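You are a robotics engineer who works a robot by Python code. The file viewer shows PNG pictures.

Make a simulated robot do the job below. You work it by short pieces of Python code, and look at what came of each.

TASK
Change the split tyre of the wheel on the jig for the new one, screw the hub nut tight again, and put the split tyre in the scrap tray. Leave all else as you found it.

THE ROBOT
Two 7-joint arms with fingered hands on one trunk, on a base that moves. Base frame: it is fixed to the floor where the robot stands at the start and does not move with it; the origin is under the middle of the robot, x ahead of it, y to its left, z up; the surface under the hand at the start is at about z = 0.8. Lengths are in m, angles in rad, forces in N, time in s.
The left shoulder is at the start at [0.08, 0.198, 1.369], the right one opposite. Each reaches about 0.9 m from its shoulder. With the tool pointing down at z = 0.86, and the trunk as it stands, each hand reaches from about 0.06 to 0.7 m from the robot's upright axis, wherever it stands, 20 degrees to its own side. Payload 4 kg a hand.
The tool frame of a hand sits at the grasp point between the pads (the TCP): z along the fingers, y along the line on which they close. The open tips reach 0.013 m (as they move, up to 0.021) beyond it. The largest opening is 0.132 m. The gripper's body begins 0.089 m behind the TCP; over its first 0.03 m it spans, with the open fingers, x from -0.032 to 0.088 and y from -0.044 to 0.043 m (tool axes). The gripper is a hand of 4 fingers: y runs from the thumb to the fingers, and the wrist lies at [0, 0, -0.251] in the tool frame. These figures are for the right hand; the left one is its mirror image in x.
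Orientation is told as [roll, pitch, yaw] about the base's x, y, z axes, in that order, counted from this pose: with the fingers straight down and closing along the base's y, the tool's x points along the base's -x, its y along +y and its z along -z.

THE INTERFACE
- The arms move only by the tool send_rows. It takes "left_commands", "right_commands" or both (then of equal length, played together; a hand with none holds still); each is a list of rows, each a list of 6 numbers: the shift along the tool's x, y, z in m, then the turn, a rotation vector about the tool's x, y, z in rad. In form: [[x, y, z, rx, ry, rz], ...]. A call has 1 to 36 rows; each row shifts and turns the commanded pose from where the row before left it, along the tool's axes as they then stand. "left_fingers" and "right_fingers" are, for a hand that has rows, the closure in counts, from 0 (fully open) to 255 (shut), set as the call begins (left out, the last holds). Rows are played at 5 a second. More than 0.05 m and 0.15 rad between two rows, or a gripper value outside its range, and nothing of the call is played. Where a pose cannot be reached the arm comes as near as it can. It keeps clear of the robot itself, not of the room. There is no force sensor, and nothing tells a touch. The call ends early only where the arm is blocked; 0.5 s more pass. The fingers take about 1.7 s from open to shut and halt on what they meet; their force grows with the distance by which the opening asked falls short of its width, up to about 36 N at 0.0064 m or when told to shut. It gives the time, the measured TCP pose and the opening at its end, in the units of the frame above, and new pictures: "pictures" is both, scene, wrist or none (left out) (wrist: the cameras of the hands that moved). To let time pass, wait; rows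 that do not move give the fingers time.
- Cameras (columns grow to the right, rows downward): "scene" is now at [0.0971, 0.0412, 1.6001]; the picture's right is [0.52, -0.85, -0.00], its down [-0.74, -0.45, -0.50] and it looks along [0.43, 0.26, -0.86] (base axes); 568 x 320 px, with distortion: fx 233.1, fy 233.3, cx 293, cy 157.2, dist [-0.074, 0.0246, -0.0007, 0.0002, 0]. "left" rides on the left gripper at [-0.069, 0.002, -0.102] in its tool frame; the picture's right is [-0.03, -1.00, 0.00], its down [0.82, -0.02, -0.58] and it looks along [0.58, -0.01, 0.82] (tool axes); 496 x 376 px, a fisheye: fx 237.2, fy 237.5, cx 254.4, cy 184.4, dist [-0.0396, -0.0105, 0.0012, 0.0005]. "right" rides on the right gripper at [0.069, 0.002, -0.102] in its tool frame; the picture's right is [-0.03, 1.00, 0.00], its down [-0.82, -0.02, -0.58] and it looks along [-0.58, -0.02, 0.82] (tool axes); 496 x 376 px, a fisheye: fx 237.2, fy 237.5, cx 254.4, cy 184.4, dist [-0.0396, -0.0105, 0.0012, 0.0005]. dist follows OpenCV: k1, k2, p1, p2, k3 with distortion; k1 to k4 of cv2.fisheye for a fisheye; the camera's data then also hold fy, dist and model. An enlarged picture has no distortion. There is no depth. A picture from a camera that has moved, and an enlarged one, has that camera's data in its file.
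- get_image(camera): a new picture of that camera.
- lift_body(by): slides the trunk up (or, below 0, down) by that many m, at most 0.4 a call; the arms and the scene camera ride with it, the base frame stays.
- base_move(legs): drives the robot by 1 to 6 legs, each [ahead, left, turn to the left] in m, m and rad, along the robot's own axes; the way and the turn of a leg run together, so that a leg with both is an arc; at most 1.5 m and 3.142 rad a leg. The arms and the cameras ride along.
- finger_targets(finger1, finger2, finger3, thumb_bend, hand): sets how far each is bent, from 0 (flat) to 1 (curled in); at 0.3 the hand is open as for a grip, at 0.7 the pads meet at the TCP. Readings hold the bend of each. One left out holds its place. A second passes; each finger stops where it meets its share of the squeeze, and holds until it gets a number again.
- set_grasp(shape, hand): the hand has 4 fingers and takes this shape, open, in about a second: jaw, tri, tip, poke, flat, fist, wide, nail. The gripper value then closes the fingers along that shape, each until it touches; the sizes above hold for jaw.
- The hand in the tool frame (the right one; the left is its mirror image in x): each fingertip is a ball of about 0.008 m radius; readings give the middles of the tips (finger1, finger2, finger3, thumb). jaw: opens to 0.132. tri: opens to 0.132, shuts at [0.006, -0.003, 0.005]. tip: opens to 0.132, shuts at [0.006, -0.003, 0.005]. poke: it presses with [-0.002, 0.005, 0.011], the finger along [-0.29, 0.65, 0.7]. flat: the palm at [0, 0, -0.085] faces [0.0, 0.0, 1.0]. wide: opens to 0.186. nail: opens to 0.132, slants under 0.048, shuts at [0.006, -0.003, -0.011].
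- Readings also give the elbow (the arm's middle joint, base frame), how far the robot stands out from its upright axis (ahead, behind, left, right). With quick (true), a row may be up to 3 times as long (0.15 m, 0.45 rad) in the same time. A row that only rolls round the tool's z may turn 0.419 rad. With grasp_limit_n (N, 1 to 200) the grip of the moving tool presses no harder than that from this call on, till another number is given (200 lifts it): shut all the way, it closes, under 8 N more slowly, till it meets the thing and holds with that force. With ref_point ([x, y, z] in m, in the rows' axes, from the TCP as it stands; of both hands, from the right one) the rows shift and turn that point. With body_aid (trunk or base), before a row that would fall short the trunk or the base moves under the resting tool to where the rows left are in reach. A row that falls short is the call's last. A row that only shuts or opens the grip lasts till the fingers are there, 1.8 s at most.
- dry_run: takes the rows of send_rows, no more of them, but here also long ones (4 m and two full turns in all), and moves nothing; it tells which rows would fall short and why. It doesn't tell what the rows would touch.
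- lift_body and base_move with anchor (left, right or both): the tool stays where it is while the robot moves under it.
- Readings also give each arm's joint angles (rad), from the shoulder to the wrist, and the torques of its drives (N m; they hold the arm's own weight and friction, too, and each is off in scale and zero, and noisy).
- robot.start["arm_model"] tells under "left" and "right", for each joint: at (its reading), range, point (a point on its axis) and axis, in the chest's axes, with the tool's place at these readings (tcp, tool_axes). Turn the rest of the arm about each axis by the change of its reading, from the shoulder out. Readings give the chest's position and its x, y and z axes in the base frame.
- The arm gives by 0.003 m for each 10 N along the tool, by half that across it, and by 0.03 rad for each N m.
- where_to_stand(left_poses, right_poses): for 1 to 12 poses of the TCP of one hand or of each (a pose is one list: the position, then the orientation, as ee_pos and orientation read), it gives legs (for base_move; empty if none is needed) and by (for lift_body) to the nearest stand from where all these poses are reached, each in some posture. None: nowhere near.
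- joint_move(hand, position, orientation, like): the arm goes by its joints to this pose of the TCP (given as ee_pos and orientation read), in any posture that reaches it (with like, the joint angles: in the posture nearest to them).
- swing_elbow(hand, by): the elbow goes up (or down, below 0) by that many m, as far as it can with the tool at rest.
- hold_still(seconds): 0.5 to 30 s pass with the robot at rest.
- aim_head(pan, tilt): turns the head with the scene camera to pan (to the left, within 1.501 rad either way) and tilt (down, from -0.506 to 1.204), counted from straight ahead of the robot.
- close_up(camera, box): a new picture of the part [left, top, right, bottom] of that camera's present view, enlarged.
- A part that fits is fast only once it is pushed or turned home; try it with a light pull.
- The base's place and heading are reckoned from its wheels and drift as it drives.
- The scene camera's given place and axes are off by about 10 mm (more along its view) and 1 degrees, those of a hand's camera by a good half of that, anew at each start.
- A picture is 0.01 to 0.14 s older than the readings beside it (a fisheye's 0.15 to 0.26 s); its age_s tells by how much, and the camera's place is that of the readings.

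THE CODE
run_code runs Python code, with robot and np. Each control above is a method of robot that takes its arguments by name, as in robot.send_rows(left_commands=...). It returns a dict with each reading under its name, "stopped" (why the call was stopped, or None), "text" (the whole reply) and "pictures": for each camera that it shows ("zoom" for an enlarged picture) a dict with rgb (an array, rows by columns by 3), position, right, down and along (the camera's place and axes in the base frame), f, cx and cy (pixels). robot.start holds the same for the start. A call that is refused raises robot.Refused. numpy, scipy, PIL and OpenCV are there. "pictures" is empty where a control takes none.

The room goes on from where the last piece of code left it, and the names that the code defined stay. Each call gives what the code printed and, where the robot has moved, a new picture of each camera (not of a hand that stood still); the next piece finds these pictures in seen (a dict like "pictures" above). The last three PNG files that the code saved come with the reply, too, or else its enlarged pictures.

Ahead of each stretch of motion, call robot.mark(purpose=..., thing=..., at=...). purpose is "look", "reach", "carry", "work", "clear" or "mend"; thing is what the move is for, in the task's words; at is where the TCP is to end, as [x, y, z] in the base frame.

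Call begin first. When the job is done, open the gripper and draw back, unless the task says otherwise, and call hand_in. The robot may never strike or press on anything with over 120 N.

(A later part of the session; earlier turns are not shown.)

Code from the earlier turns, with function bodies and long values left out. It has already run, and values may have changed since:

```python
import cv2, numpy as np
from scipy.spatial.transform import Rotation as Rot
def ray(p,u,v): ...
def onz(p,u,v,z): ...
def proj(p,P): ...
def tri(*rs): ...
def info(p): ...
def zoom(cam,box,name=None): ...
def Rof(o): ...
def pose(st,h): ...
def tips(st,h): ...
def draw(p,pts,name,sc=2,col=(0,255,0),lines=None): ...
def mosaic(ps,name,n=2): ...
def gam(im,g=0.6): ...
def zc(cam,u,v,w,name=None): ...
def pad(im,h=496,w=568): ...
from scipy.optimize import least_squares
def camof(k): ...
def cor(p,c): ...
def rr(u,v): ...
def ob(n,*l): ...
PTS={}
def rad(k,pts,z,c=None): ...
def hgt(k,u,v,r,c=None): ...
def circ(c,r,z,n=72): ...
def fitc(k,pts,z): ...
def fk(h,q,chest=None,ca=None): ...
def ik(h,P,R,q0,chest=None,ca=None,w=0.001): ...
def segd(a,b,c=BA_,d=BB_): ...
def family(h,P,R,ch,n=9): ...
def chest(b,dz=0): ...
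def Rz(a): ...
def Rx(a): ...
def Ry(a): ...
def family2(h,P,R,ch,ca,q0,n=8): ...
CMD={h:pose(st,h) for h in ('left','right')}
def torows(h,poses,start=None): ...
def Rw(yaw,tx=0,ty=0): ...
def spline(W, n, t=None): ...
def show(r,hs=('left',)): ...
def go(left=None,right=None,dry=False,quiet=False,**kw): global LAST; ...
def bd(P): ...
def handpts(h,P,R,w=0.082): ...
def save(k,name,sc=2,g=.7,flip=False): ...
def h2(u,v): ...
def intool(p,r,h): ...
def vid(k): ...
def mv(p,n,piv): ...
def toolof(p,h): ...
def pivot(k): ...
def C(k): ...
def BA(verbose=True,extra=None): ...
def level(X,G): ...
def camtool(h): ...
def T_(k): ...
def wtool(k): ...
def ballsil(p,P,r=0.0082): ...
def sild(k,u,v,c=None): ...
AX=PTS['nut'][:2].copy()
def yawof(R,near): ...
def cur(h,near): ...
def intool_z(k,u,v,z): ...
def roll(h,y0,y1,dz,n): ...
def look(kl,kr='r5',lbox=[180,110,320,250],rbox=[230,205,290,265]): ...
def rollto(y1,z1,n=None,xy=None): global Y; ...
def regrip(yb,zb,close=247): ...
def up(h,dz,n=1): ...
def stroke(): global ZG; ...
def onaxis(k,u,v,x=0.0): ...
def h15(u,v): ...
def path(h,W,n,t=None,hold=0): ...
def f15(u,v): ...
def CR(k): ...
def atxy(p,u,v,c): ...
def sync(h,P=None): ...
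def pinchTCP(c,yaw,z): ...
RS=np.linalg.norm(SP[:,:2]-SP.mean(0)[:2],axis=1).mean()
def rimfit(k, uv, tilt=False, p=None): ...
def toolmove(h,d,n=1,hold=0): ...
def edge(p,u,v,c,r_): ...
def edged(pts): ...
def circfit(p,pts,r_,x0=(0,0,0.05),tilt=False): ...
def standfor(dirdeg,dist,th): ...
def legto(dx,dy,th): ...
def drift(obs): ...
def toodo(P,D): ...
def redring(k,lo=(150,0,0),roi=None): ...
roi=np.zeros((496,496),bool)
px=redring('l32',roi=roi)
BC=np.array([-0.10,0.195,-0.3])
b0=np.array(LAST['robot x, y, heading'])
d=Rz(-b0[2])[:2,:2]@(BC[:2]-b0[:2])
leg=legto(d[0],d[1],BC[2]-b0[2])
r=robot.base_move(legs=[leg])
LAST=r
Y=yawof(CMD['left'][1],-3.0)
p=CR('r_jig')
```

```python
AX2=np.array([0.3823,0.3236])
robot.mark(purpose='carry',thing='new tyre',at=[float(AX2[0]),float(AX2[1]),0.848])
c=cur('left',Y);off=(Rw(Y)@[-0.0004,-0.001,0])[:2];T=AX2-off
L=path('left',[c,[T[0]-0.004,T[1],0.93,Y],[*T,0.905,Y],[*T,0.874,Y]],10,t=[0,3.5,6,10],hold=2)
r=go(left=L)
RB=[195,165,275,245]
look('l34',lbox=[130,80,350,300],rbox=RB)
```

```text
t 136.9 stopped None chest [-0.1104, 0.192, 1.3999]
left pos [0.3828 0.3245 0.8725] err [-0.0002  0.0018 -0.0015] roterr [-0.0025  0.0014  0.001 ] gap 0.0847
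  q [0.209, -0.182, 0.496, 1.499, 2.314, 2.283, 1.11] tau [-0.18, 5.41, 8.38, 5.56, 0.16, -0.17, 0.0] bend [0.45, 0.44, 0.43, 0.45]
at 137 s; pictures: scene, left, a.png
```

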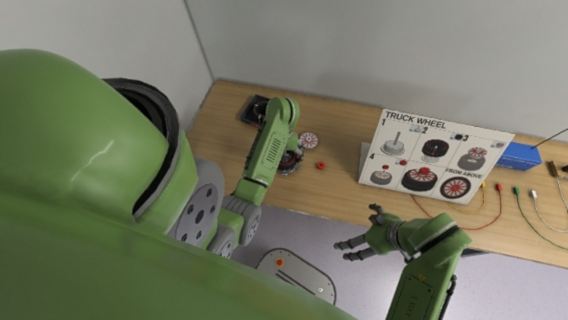

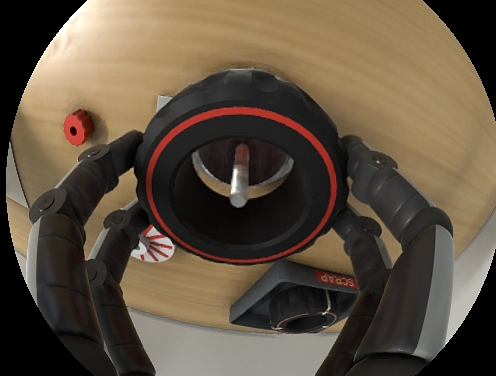

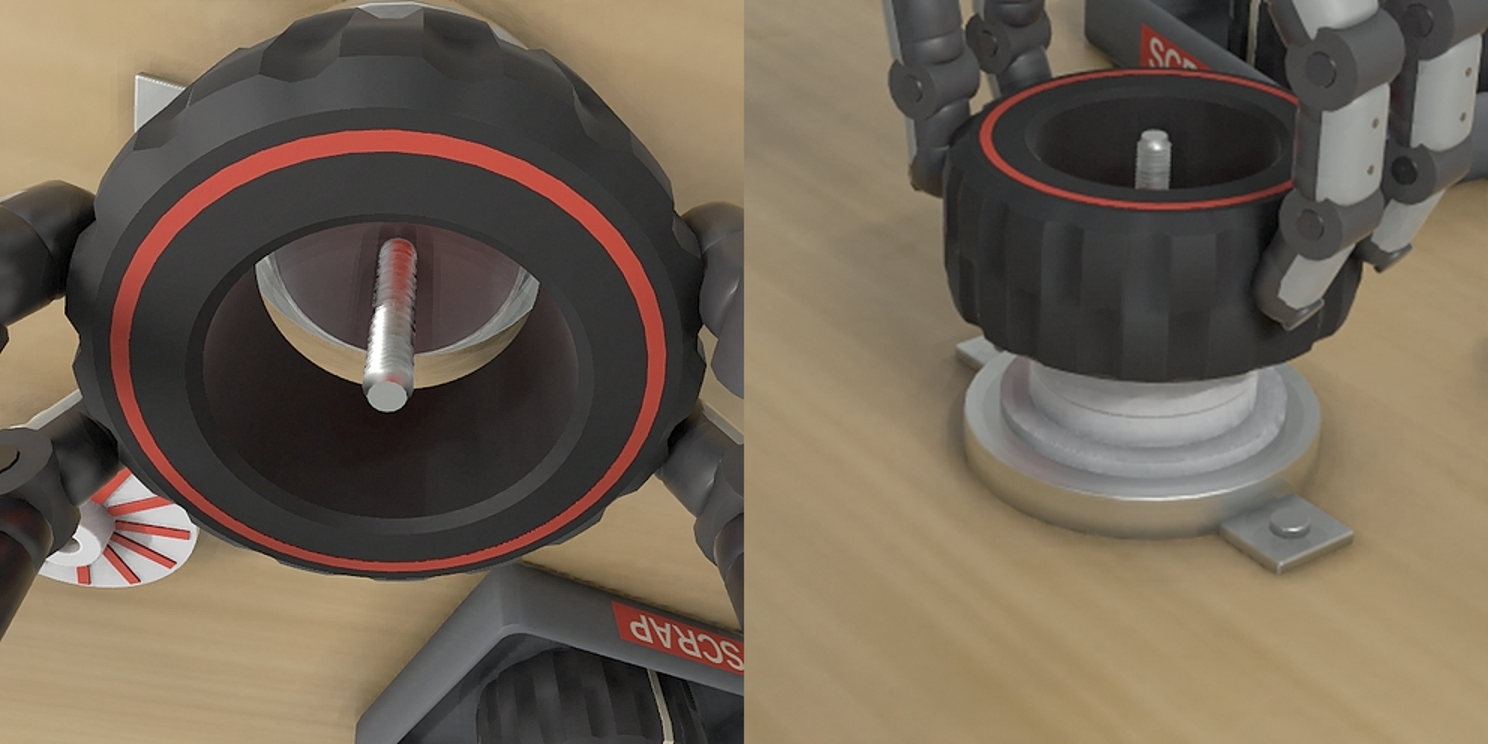

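```python
def studfit(k,top,foot,Ls=0.0477):
    p=T_(k)
    s=least_squares(lambda x:np.r_[proj(p,x)[0]-top,proj(p,x+[0,0,Ls])[0]-foot],[0,0,0.]);return s.x,s.fun
xs,e=studfit('l34',h15(387,396),h15(398,256));print('stud top in tool',xs,e)
roi=np.ones((496,496),bool);roi[390:]=False;roi[305:,:135]=False;roi[130:300,200:320]=False
px=redring('l34',roi=roi);xt,e=circfit(T_('l34'),px[::8],0.0396,(0,0,-0.01),tilt=True);print('tyre top',xt,e)
low=[h15(*a) for a in [(256,268),(270,312),(305,355),(355,382),(425,388),(480,367),(520,330),(539,287)]]
for z in (0.026,0.029):
    P=np.array([intool_z('l34',u,v,z)[:2] for u,v in low]);A=np.c_[2*P,np.ones(len(P))];s=np.linalg.lstsq(A,(P**2).sum(1),rcond=None)[0];print(z,s[:2],np.sqrt(s[2]+s[0]**2+s[1]**2))
p=C('r5');print('side: stud',atxy(p,*f15(1154,134),AX2),'ring',circfit(p,[f15(*a) for a in [(985,128),(1010,96),(1080,77),(1170,73),(1260,86),(1000,165),(1060,194),(1150,206),(1240,200),(1290,185)]],0.0396,(0.38,0.32,0.885)))
```

```text
stud top in tool [ 0.0007 -0.0003 -0.0084] [ 0.0712  0.0055 -0.0989 -0.0076]
tyre top [-0.0001 -0.0011 -0.011   0.0027  0.0061] 0.0007175450862608244
0.026 [-0.0011 -0.0011] 0.027835019203422098
0.029 [ 0.0005 -0.001 ] 0.02857809567537365
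side: stud [0.3832 0.3229 0.8844] ring (array([0.3798, 0.3186, 0.8865]), np.float64(0.0005417987280531317))
at 137 s; pictures: none, as the robot has not moved
```

```python
P,R=CMD['left']
L=[(P+R@np.array([0.0008,0.0008,dz]),R) for dz in (0.003,0.007,0.011,0.016,0.021,0.025,0.028,0.030,0.030,0.030)]
r=go(left=L)
look('l35',lbox=[130,80,350,300],rbox=RB)
```

```text
t 139.1 stopped None chest [-0.1129, 0.1908, 1.4008]
left pos [0.384  0.3225 0.8462] err [0.     0.0003 0.0022] roterr [-0.0041 -0.0074 -0.    ] gap 0.0839
  q [0.204, -0.148, 0.419, 1.47, 2.395, 2.154, 1.197] tau [0.25, 4.92, 6.69, 3.29, 0.21, -0.93, -0.01] bend [0.45, 0.45, 0.42, 0.45]
at 139 s; pictures: scene, left, a.png
```

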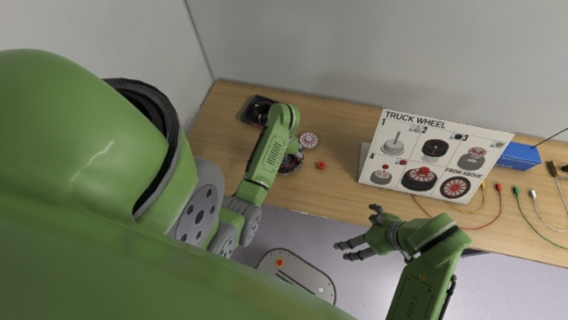

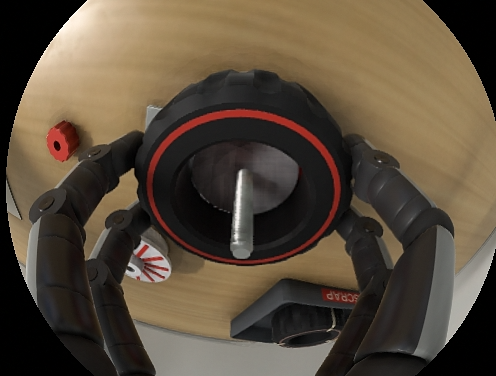

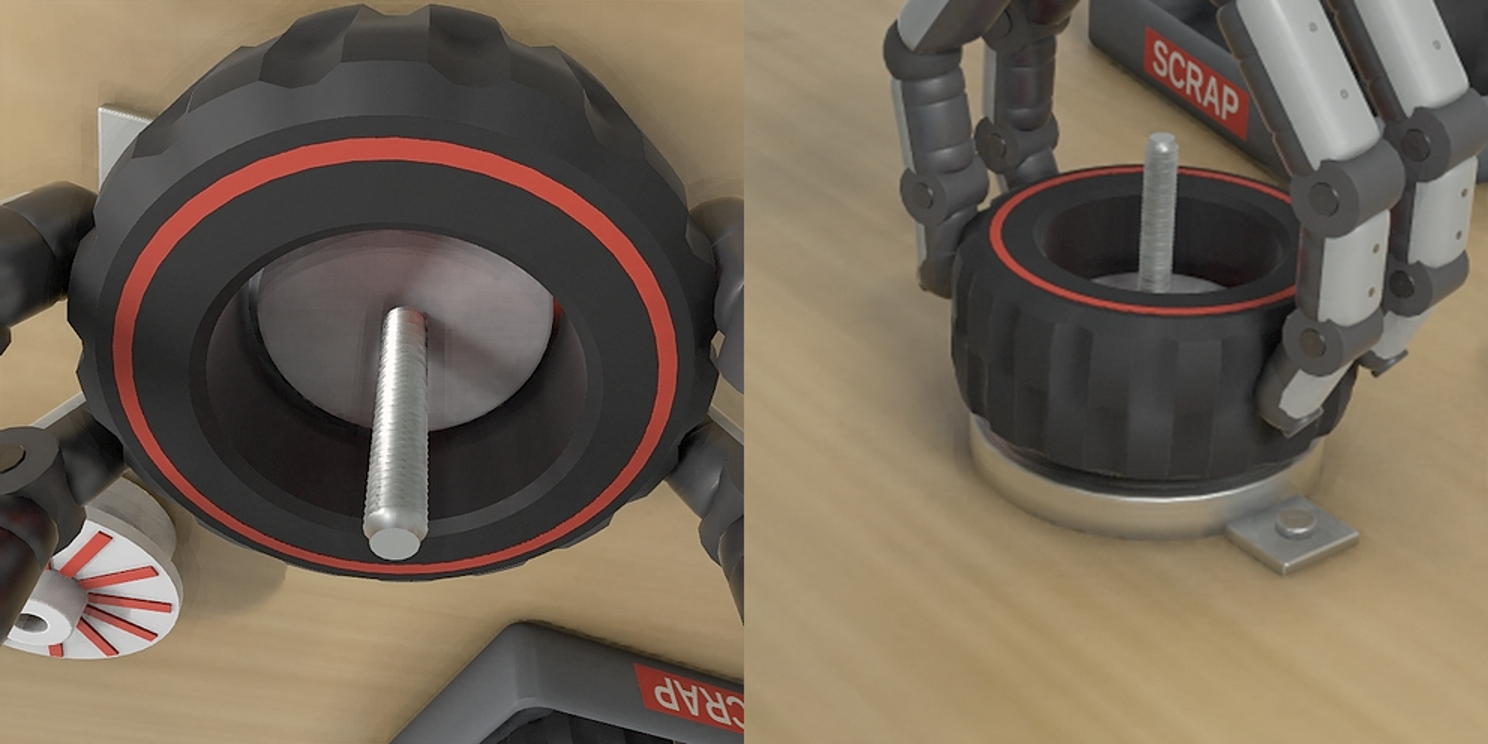

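```python
xs,e=studfit('l35',h15(395,543),h15(405,320));print('stud top in tool',xs,e)
roi=np.ones((496,496),bool);roi[390:]=False;roi[335:,:130]=False;roi[140:300,200:390]=False
px=redring('l35',roi=roi);xt,e=circfit(T_('l35'),px[::8],0.0396,(0,0,-0.01),tilt=True);print('tyre top',xt,e)
robot.mark(purpose='clear',thing='new tyre',at=[float(AX2[0]),float(AX2[1]),0.905])
r=go(left=[CMD['left']],left_fingers=35,quiet=True)
c=cur('left',Y)
r=go(left=path('left',[c,[c[0],c[1],0.905,Y]],4),quiet=True)
RIM2=np.array([0.5084,0.2560]);Y2=-2.2
T=pinchTCP(RIM2,Y2,0.858)
robot.mark(purpose='reach',thing='outer rim',at=[float(T[0]),float(T[1]),0.838])
L=path('left',[cur('left',Y),[0.45,0.30,0.91,-2.55],[T[0]-0.006,T[1]+0.003,0.885,Y2-0.03],[*T,Y2]],10,t=[0,3.5,7.5,10],hold=2)
r=go(left=L,left_fingers=180);Y=Y2
look('l36',lbox=[160,50,320,210],rbox=[140,170,250,280])
```

```text
stud top in tool [-0.0021 -0.0027 -0.0384] [-0.1529 -0.0073  0.2334  0.0111]
tyre top [-0.0001 -0.0019 -0.0126 -0.0257 -0.01  ] 0.0007134090812136127
t 144.4 stopped None chest [-0.1111, 0.1908, 1.4009]
left pos [0.5206 0.2716 0.8558] err [ 0.0016  0.001  -0.0022] roterr [0.0012 0.0016 0.    ] gap 0.0381
  q [0.131, 0.45, 0.141, 1.023, 2.494, 1.974, 2.032] tau [0.0, 9.93, 9.63, 4.82, -0.01, -0.1, 0.02] bend [0.58, 0.59, 0.58, 0.58]
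at 144 s; pictures: scene, left, a.png
```

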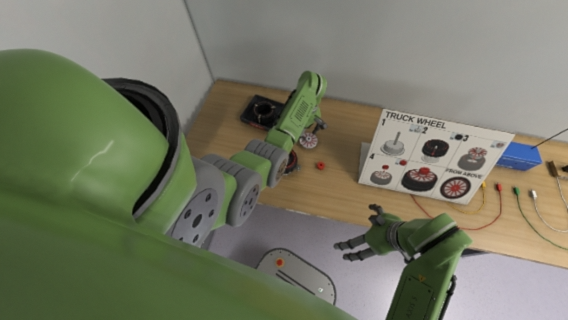

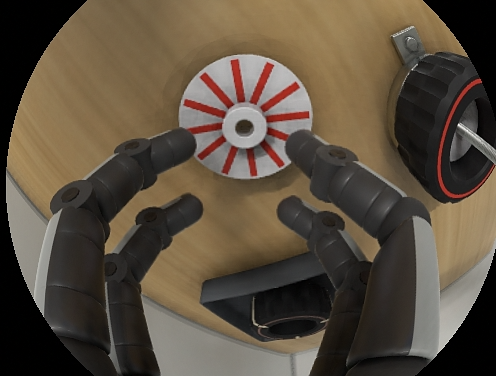

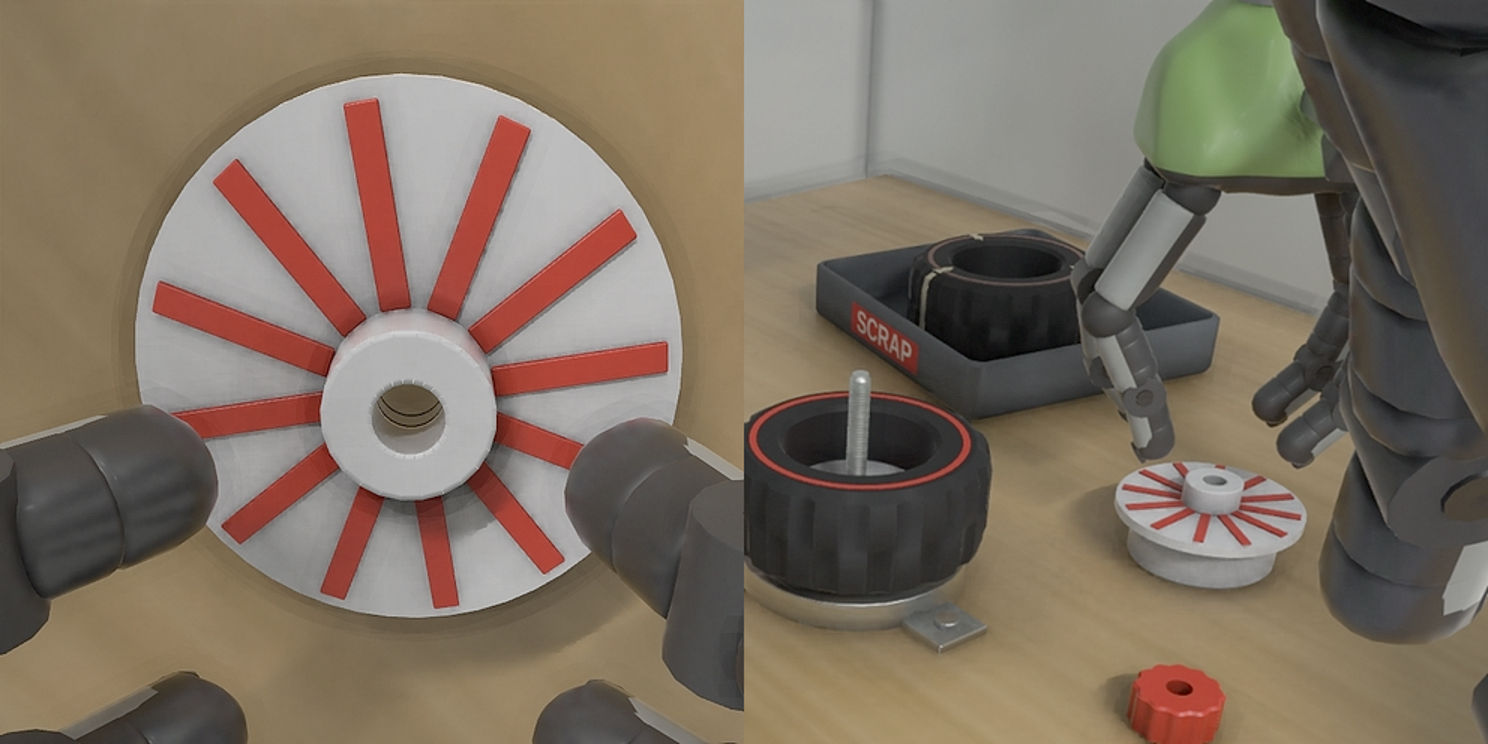

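```python
uv=[(515,121),(630,222),(667,357),None,(554,569),(446,606),(333,597),(231,535),None,(156,296),(225,169),(361,100)]
uv={i:h15(*a) for i,a in enumerate(uv) if a}
x,e=rimfit('l36',uv);print(x,e,rimfit('l36',uv,True))
r=go(left=toolmove('left',[x[0]+0.0178,x[1],x[2]-0.0140],5,hold=2),left_fingers=190)
look('l37',lbox=[160,50,320,210],rbox=[145,175,205,235])
```

```text
[-0.0203 -0.0019  0.0307 -2.7919] 0.645105606011842 (array([-0.0202, -0.0019,  0.031 , -2.792 ,  0.    ,  0.016 ]), np.float64(0.4672709824183038))
t 145.9 stopped None chest [-0.1111, 0.1908, 1.4009]
left pos [0.5165 0.2692 0.8404] err [ 0.0005 -0.0005 -0.0009] roterr [ 0.002  0.001 -0.002] gap 0.0332
  q [0.126, 0.456, 0.115, 1.005, 2.524, 1.915, 2.066] tau [0.26, 9.76, 9.62, 4.92, 0.03, 0.06, 0.0] bend [0.6, 0.6, 0.6, 0.6]
at 146 s; pictures: scene, left, a.png
```

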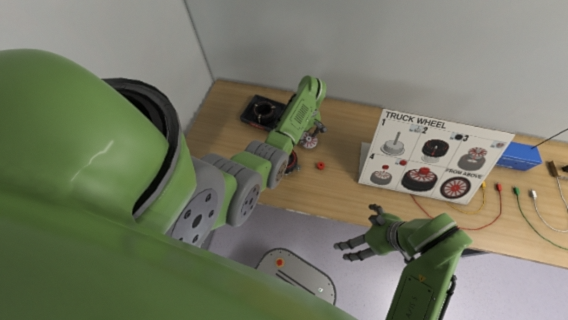

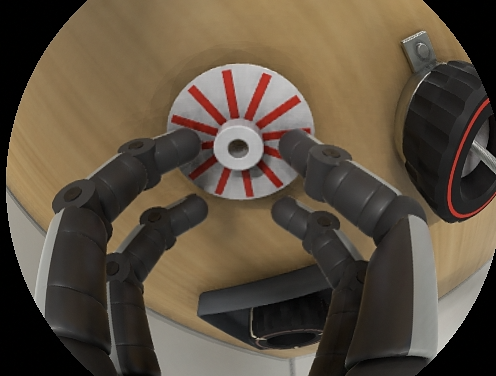

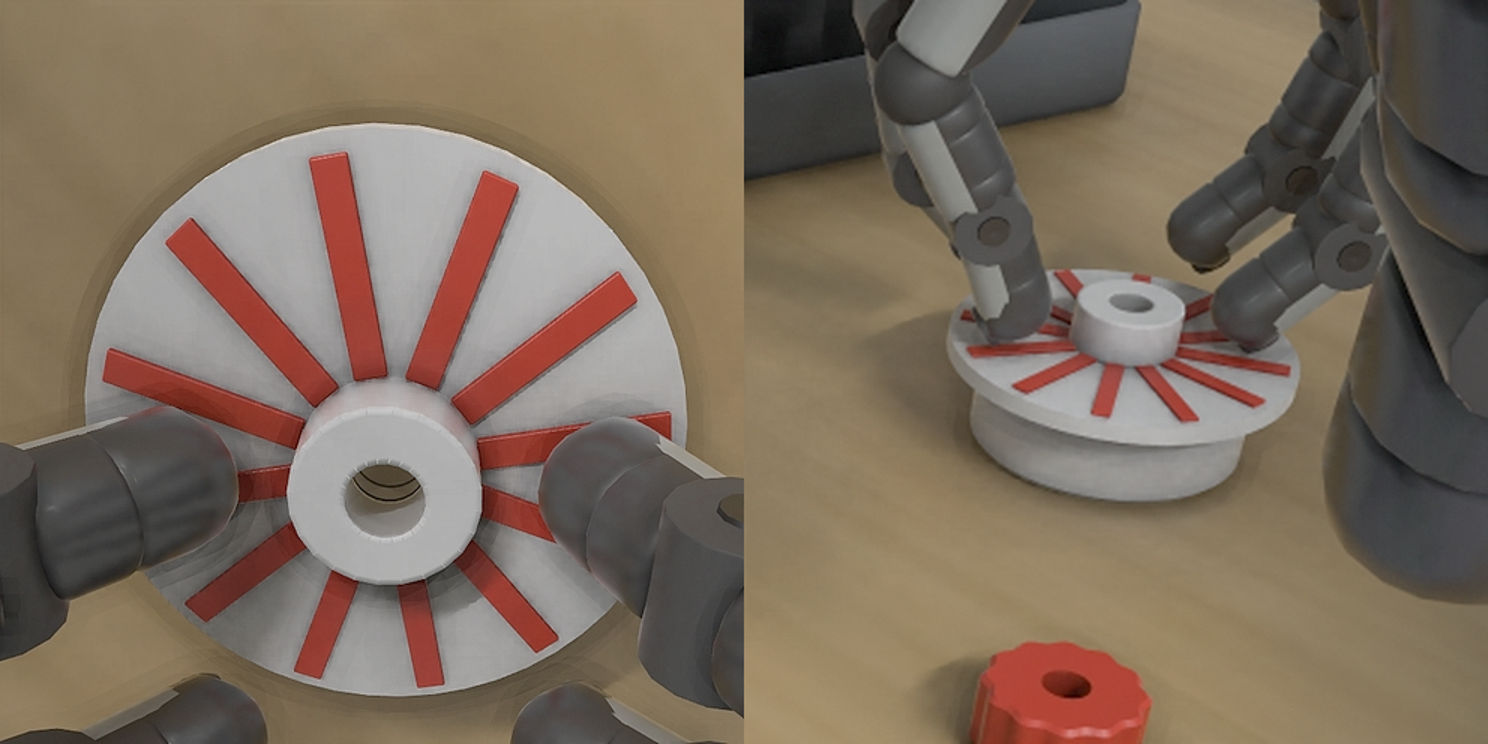

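```python
uv=[(501,177),(628,285),(671,427),None,(547,646),(430,686),(308,676),(196,613),None,(106,365),(178,230),(328,154)]
uv={i:h15(*a) for i,a in enumerate(uv) if a}
x,e=rimfit('l37',uv);print(x,e)
d=[float(np.clip(x[0]+0.018,-.002,.002)),float(x[1]),float(np.clip(x[2]-0.0138,0,0.003))];print(d)
r=go(left=toolmove('left',d,1,hold=1),quiet=True)
r=go(left=[CMD['left']],left_fingers=226,grasp_limit_n=16);print(r['left_fingertips'])
robot.mark(purpose='carry',thing='outer rim',at=[float(v) for v in pinchTCP(AX2,Y,0.877)])
r=go(left=up('left',0.014,3));print(r['left_fingertips'])
look('l38',lbox=[160,50,320,210],rbox=[145,180,205,240])
```

```text
[-0.0167  0.0003  0.0154  3.4894] 0.5353037782603278
[0.0012802291202978974, 0.0002931027205926245, 0.0016175516085432384]
t 147.2 stopped None chest [-0.1115, 0.1909, 1.4009]
left pos [0.5176 0.2717 0.8373] err [ 0.0006  0.0012 -0.0024] roterr [0.0012 0.0016 0.    ] gap 0.0191
  q [0.129, 0.463, 0.11, 0.995, 2.531, 1.904, 2.07] tau [0.36, 10.01, 9.26, 4.16, 0.03, -0.05, -0.09] bend [0.64, 0.64, 0.64, 0.65]
[[-0.0182, 0.0178, 0.005], [0.018, 0.0182, 0.0053], [0.0176, -0.0184, 0.0054], [-0.0188, -0.0173, 0.0065]]
t 148.3 stopped None chest [-0.1111, 0.1908, 1.4009]
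left pos [0.5155 0.2709 0.8516] err [-0.0015  0.0004 -0.0021] roterr [ 0.002  0.001 -0.002] gap 0.0146
  q [0.127, 0.438, 0.143, 1.033, 2.496, 1.97, 2.037] tau [0.6, 9.78, 9.55, 4.98, 0.0, 0.17, -0.09] bend [0.65, 0.71, 0.71, 0.66]
[[-0.018, 0.016, 0.0046], [0.0184, 0.0078, 0.0018], [0.0185, -0.0079, 0.0026], [-0.0184, -0.0164, 0.0045]]
at 148 s; pictures: scene, left, a.png
```

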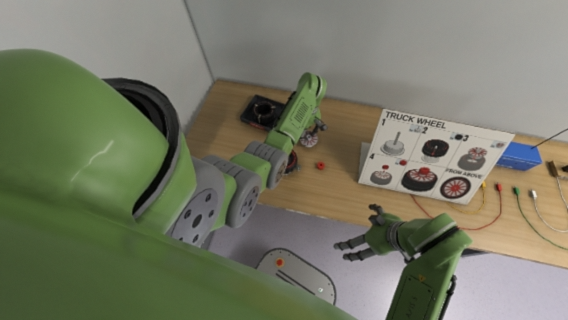

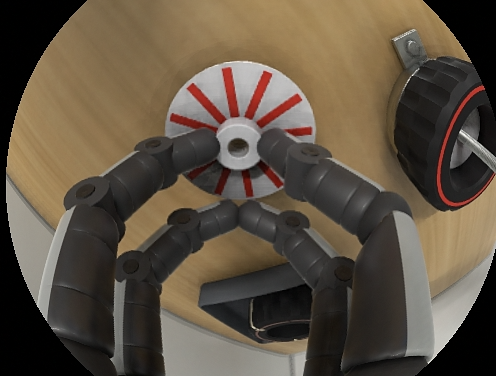

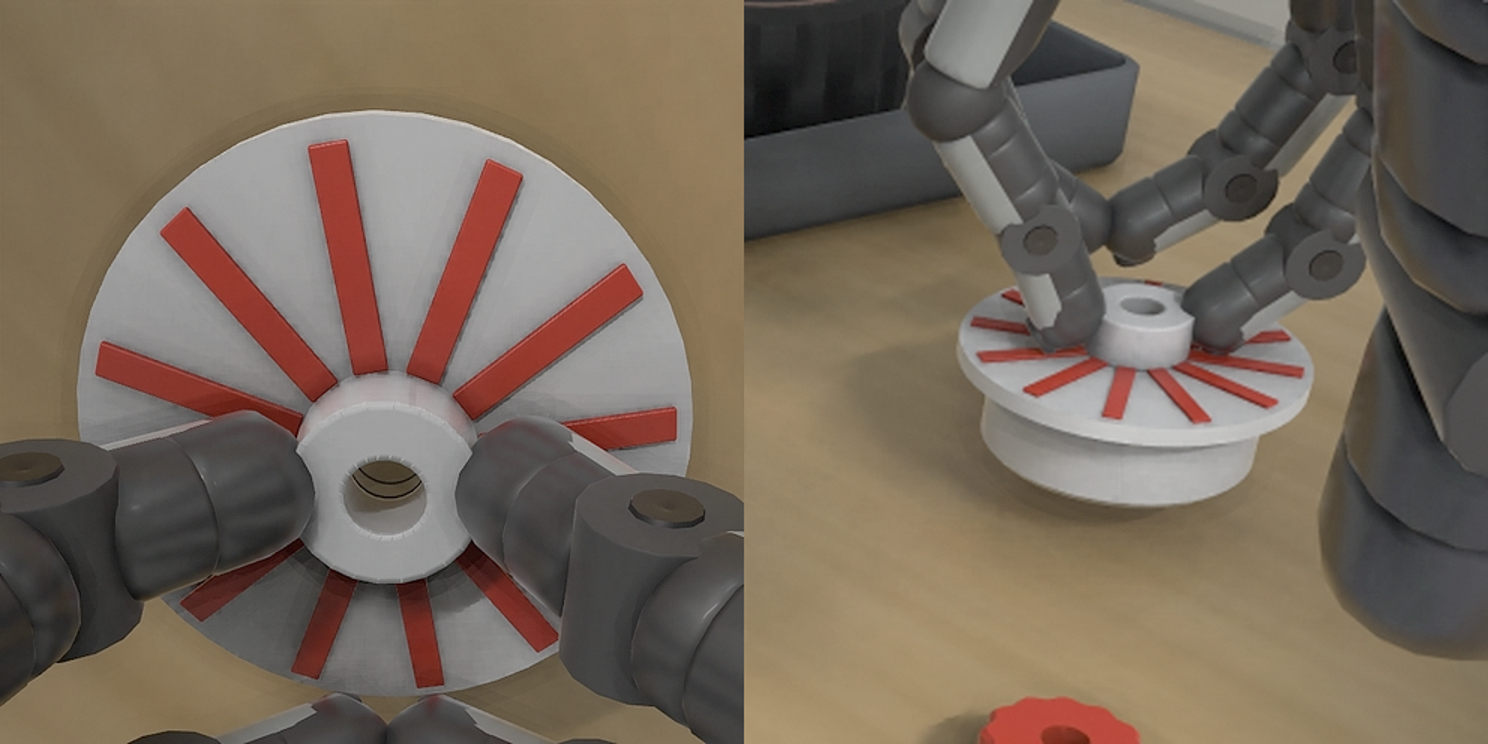

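```python
uv=[(506,166),(635,277),(677,423),None,(548,646),(430,687),(306,677),(191,613),None,(98,358),(174,220),(327,142)]
uv={i:h15(*a) for i,a in enumerate(uv) if a}
xr,e=rimfit('l38',uv,True);print(xr,e)
AX2=np.array([0.3828,0.3238])
T=np.r_[AX2-(Rw(Y)@[xr[0],xr[1],0])[:2],0.929]
c=cur('left',Y)
L=path('left',[c,[0.505,0.276,0.905,Y],[0.45,0.31,0.938,Y],[T[0]+0.003,T[1]-0.001,0.937,Y],[*T,Y]],13,t=[0,4,7.5,11,13],hold=2)
r=go(left=L);print(r['left_fingertips'])
look('l39',lbox=[160,50,320,210],rbox=[200,205,260,265])
```

```text
[-0.018   0.0002  0.0136  3.4943 -0.013   0.0073] 0.4957205343504767
t 151.8 stopped None chest [-0.1113, 0.1905, 1.4001]
left pos [0.3936 0.3397 0.9288] err [ 0.0004  0.0012 -0.0002] roterr [0.002 0.001 0.   ] gap 0.0156
  q [0.251, -0.161, 0.585, 1.543, 2.096, 2.578, 1.513] tau [0.02, 5.55, 8.9, 4.77, 0.07, 0.08, -0.08] bend [0.65, 0.71, 0.71, 0.65]
[[-0.018, 0.016, 0.0046], [0.0184, 0.0078, 0.0018], [0.0185, -0.0079, 0.0026], [-0.0182, -0.0151, 0.0049]]
at 152 s; pictures: scene, left, a.png
```

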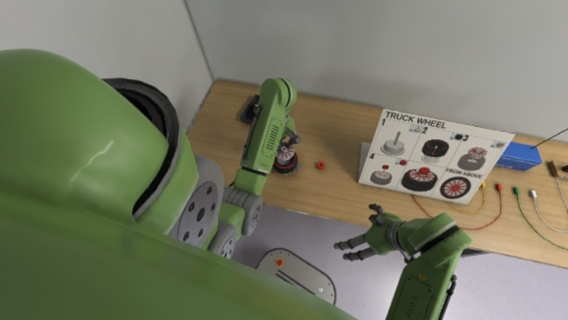

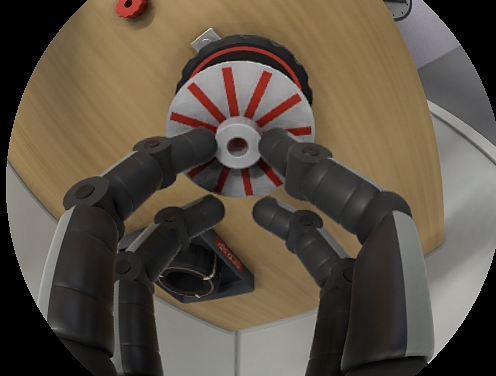

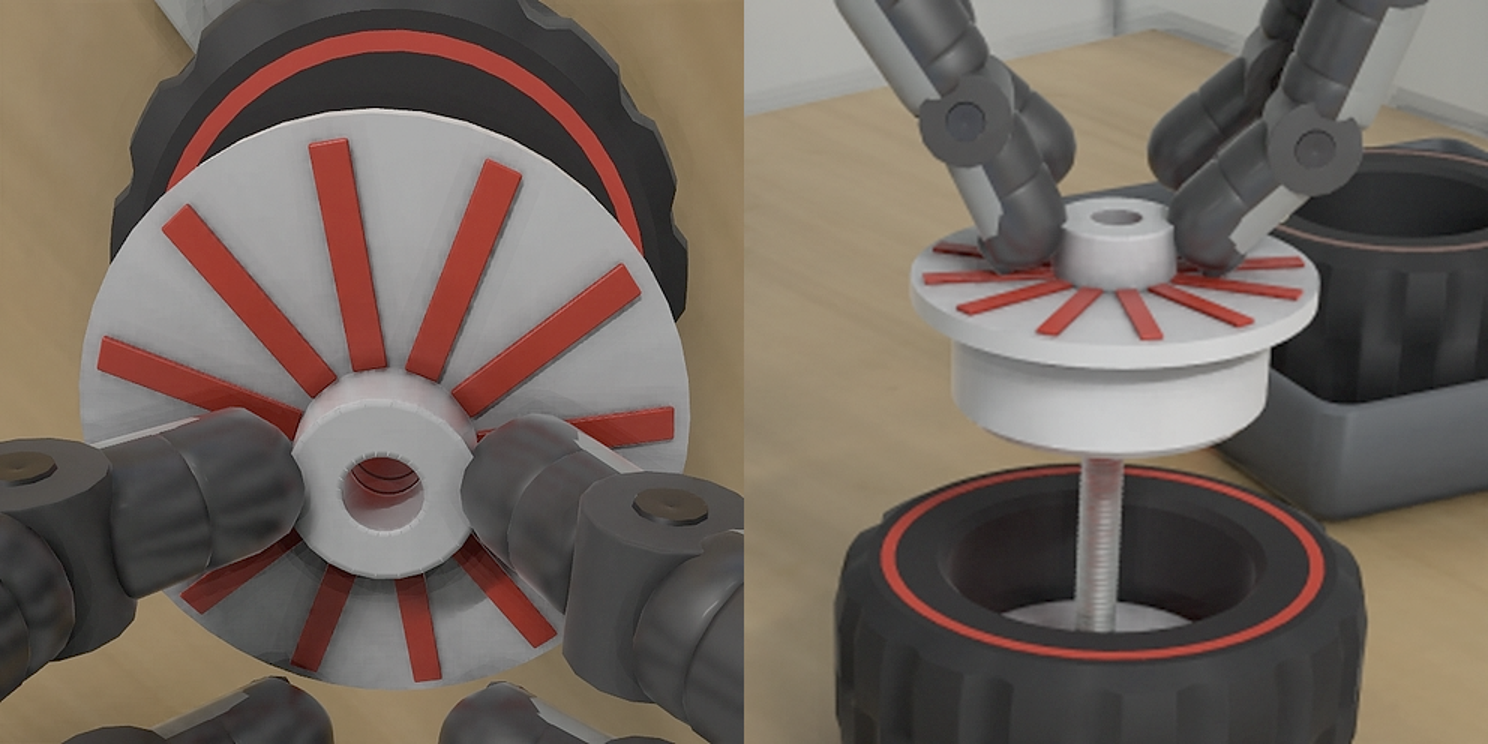

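```python
uv=[(504,166),(633,277),(674,422),None,(546,641),(428,680),(305,670),(191,607),None,(100,353),(176,217),(327,140)]
uv={i:h15(*a) for i,a in enumerate(uv) if a}
xr,e=rimfit('l39',uv,True);print('rim',xr,e,'flat',rimfit('l39',uv)[0])
Rr=Rot.from_rotvec([xr[4],xr[5],0]).as_matrix();print('hub bottom',xr[:3]+Rr@[0,0,0.023])
roi=np.zeros((496,496),bool);roi[:175]=True
yy,xx=np.mgrid[:496,:496];roi&=((xx-256)**2/205**2+(yy-265)**2/196**2)>1
px=redring('l39',roi=roi)
print('ring free',circfit(T_('l39'),px[::4],0.0396,(-0.018,0,0.07)))
for z in (0.068,0.070,0.072):
    P=np.array([intool_z('l39',u,v,z)[:2] for u,v in px[::6]]);s=least_squares(lambda c:np.linalg.norm(P-c,axis=1)-0.0396,[-0.018,0]);print(z,s.x,np.sqrt(np.mean(s.fun**2)))
p=C('r5')
ringp=[f15(*a) for a in [(887,550),(915,507),(985,480),(1060,470),(1170,473),(1250,497),(1305,540),(1315,575),(1280,617),(1200,646),(1100,656),(1000,642),(925,608),(893,575)]]
xg=circfit(p,ringp,0.0396,(0.38,0.32,0.86));print('side ring',xg)
su={0:(1153,338),1:(1047,333),2:(961,311),3:(923,279),4:(935,248),9:(1303,262),10:(1300,296),11:(1247,324)}
def rimfitW(p,uv,x0):
    idx=np.array(list(uv));q=np.array([uv[i] for i in idx])
    def f(x):
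        a=x[3]-idx*np.pi/6;return (proj(p,np.c_[RS*np.cos(a),RS*np.sin(a),0*a]+x[:3])-q).ravel()
    b=min((least_squares(f,list(x0)+[a]) for a in (0,2,4)),key=lambda s:s.cost);return b.x,np.sqrt(np.mean(b.fun**2))
xw=rimfitW(p,{i:f15(*a) for i,a in su.items()},(0.38,0.32,0.915));print('side rim',xw)
print('rim - ring (tool)',Rw(Y).T@(xw[0][:3]-xg[0]))
st_=atxy(p,*f15(1100,540),xg[0][:2]);print('stud - ring lateral (tool)',Rw(Y).T@(st_-xg[0]))
```

```text
rim [-0.018   0.0004  0.0147  3.498  -0.0046 -0.0032] 0.5087476121232939 flat [-0.018   0.0004  0.0148  3.4973]
hub bottom [-0.0181  0.0005  0.0377]
ring free (array([-0.0187,  0.0007,  0.0651]), np.float64(0.0006940347271069668))
0.068 [-0.0187  0.0008] 0.0007106041603189834
0.07 [-0.0188  0.0009] 0.0007336489334445657
0.072 [-0.0188  0.0009] 0.0007685502449133224
side ring (array([0.3791, 0.3181, 0.8614]), np.float64(0.0004580583803940139))
side rim (array([ 0.384 ,  0.3243,  0.9127, -2.0334]), np.float64(0.7756843164342697))
rim - ring (tool) [ 0.0079  0.0003 -0.0514]
stud - ring lateral (tool) [ 0.     -0.0001 -0.003 ]
at 152 s; pictures: none, as the robot has not moved
```

```python
P,R=CMD['left']
L=[(P+R@np.array([-0.0002,-0.0001,dz]),R) for dz in (0.002,0.004,0.006,0.008,0.010,0.013,0.016)]
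r=go(left=L);print(r['left_fingertips'])
look('l40',lbox=[160,50,320,210],rbox=[200,195,260,255])
```

```text
t 153.6 stopped None chest [-0.1113, 0.1906, 1.4001]
left pos [0.394  0.3392 0.9135] err [0.001  0.0008 0.0005] roterr [0.0012 0.0016 0.    ] gap 0.0158
  q [0.251, -0.138, 0.52, 1.548, 2.155, 2.503, 1.573] tau [0.25, 5.59, 8.88, 4.85, 0.04, -0.05, 0.0] bend [0.65, 0.68, 0.69, 0.65]
[[-0.0182, 0.0163, 0.0056], [0.0171, 0.012, 0.0036], [0.018, -0.0111, 0.0034], [-0.0192, -0.0161, 0.0048]]
at 154 s; pictures: scene, left, a.png
```

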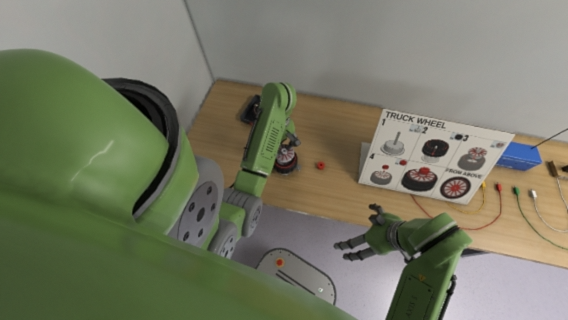

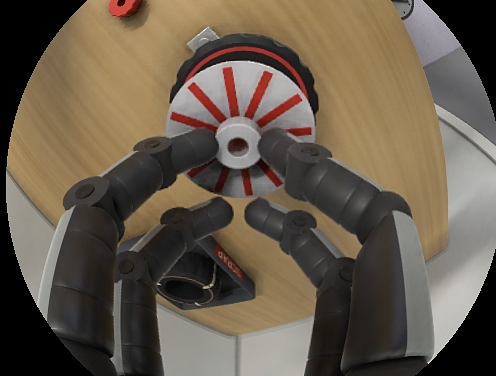

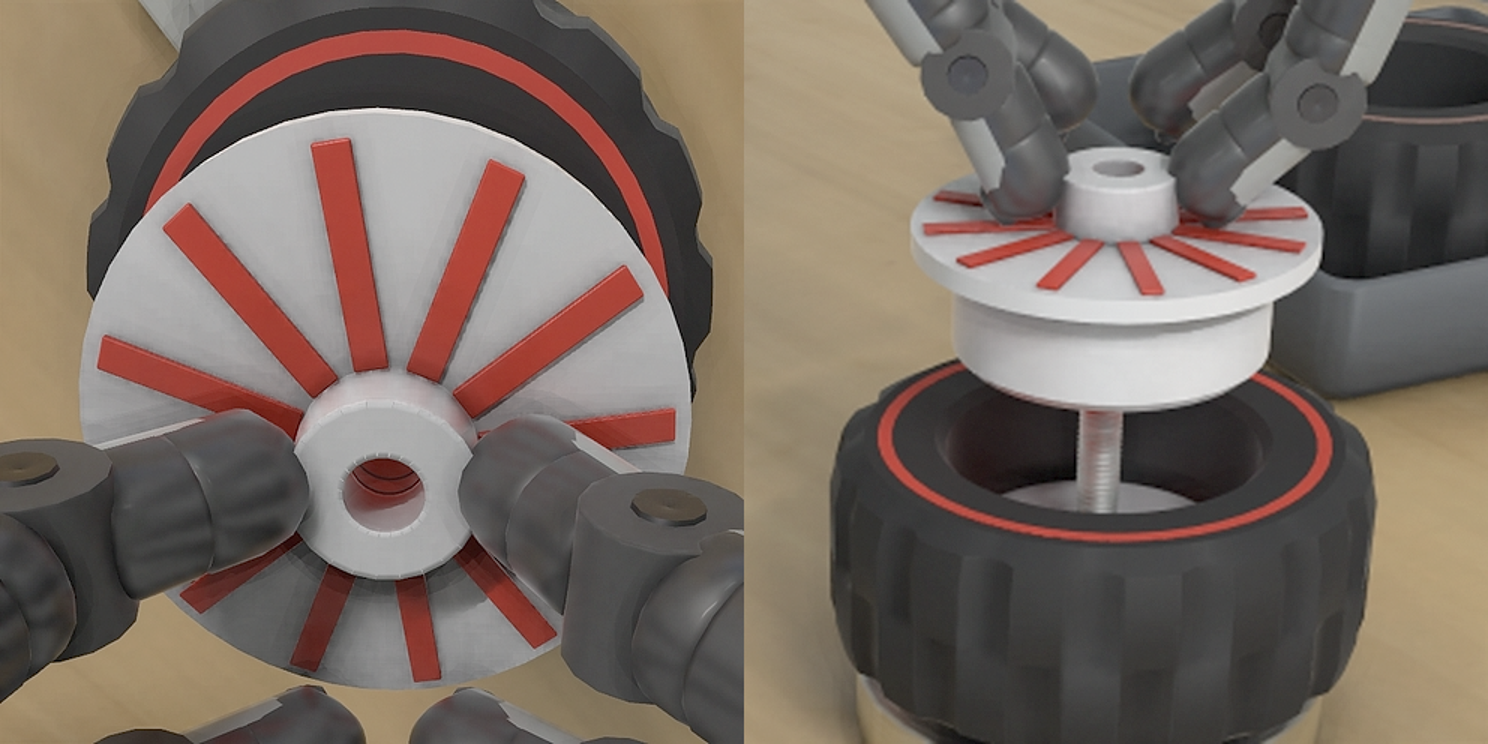

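```python
P,R=CMD['left']
L=[(P+R@np.array([-0.0003,-0.001,dz]),R) for dz in (0.003,0.007,0.011,0.015,0.019,0.023,0.027,0.030,0.032,0.0335,0.0335)]
r=go(left=L);print(r['left_fingertips'])
look('l41',lbox=[160,50,320,210],rbox=[200,185,260,245])
```

```text
t 156.3 stopped None chest [-0.1116, 0.1906, 1.4001]
left pos [0.3956 0.3397 0.8784] err [ 0.0035  0.001  -0.0011] roterr [ 0.0012  0.0016 -0.002 ] gap 0.0162
  q [0.251, -0.101, 0.405, 1.538, 2.279, 2.334, 1.696] tau [0.2, 5.92, 8.43, 4.88, 0.04, -0.16, -0.01] bend [0.65, 0.69, 0.69, 0.65]
[[-0.0183, 0.016, 0.0053], [0.0171, 0.012, 0.0036], [0.018, -0.0111, 0.0034], [-0.0192, -0.0161, 0.0048]]
at 156 s; pictures: scene, left, a.png
```

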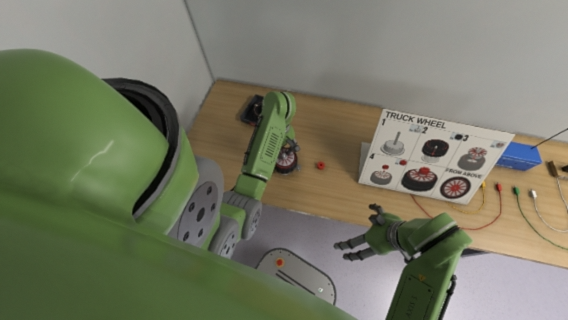

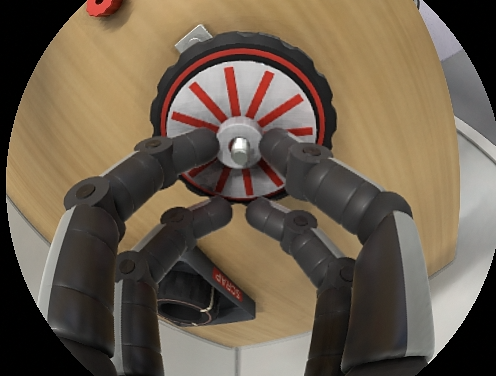

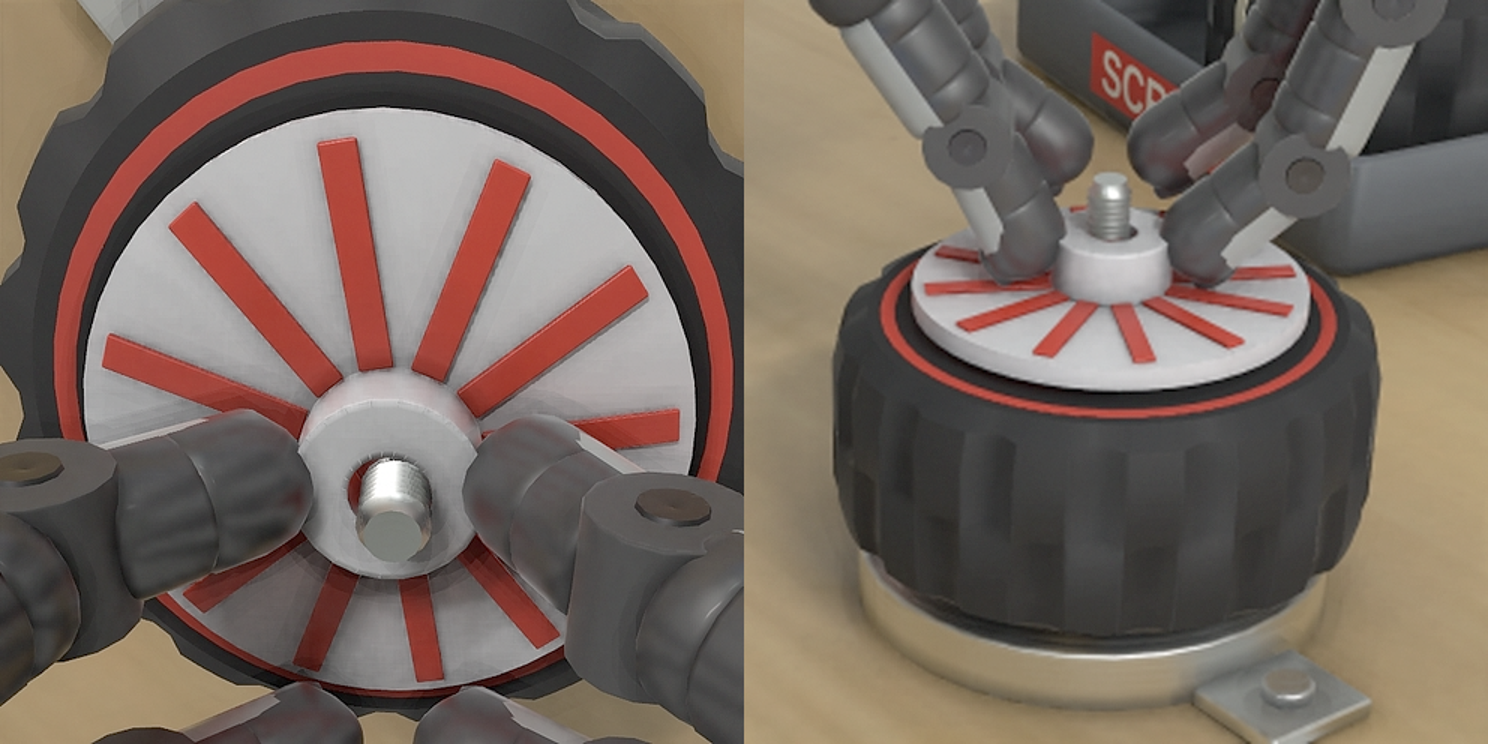

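```python
r=go(left=toolmove('left',[-0.0005,-0.0006,0.003],2,hold=1))
zoom('right',[200,185,260,245],'r_seat');save('r_seat','b.png',flip=True)
robot.mark(purpose='clear',thing='outer rim',at=[float(v) for v in pinchTCP(AX2,Y,0.91)])
r=go(left=up('left',0.003,2)+up('left',0.003,1),left_fingers=175)
look('l42',lbox=[160,50,320,210],rbox=[200,185,260,245])
```

```text
t 157.4 stopped None chest [-0.1117, 0.191, 1.3998]
left pos [0.3937 0.3377 0.8765] err [ 0.0024 -0.001  -0.    ] roterr [0.0012 0.0016 0.    ] gap 0.0157
  q [0.25, -0.101, 0.398, 1.539, 2.288, 2.321, 1.705] tau [0.08, 5.33, 6.72, 3.62, 0.27, 0.0, 0.05] bend [0.65, 0.67, 0.67, 0.65]
t 158.5 stopped None chest [-0.1105, 0.1906, 1.3996]
left pos [0.3932 0.3388 0.8779] err [ 0.0019  0.0001 -0.0016] roterr [0.0012 0.0016 0.    ] gap 0.0377
  q [0.251, -0.106, 0.405, 1.543, 2.279, 2.334, 1.696] tau [0.03, 6.11, 8.19, 4.68, 0.02, -0.03, 0.0] bend [0.58, 0.59, 0.59, 0.58]
at 158 s; pictures: scene, left, b.png, a.png
```

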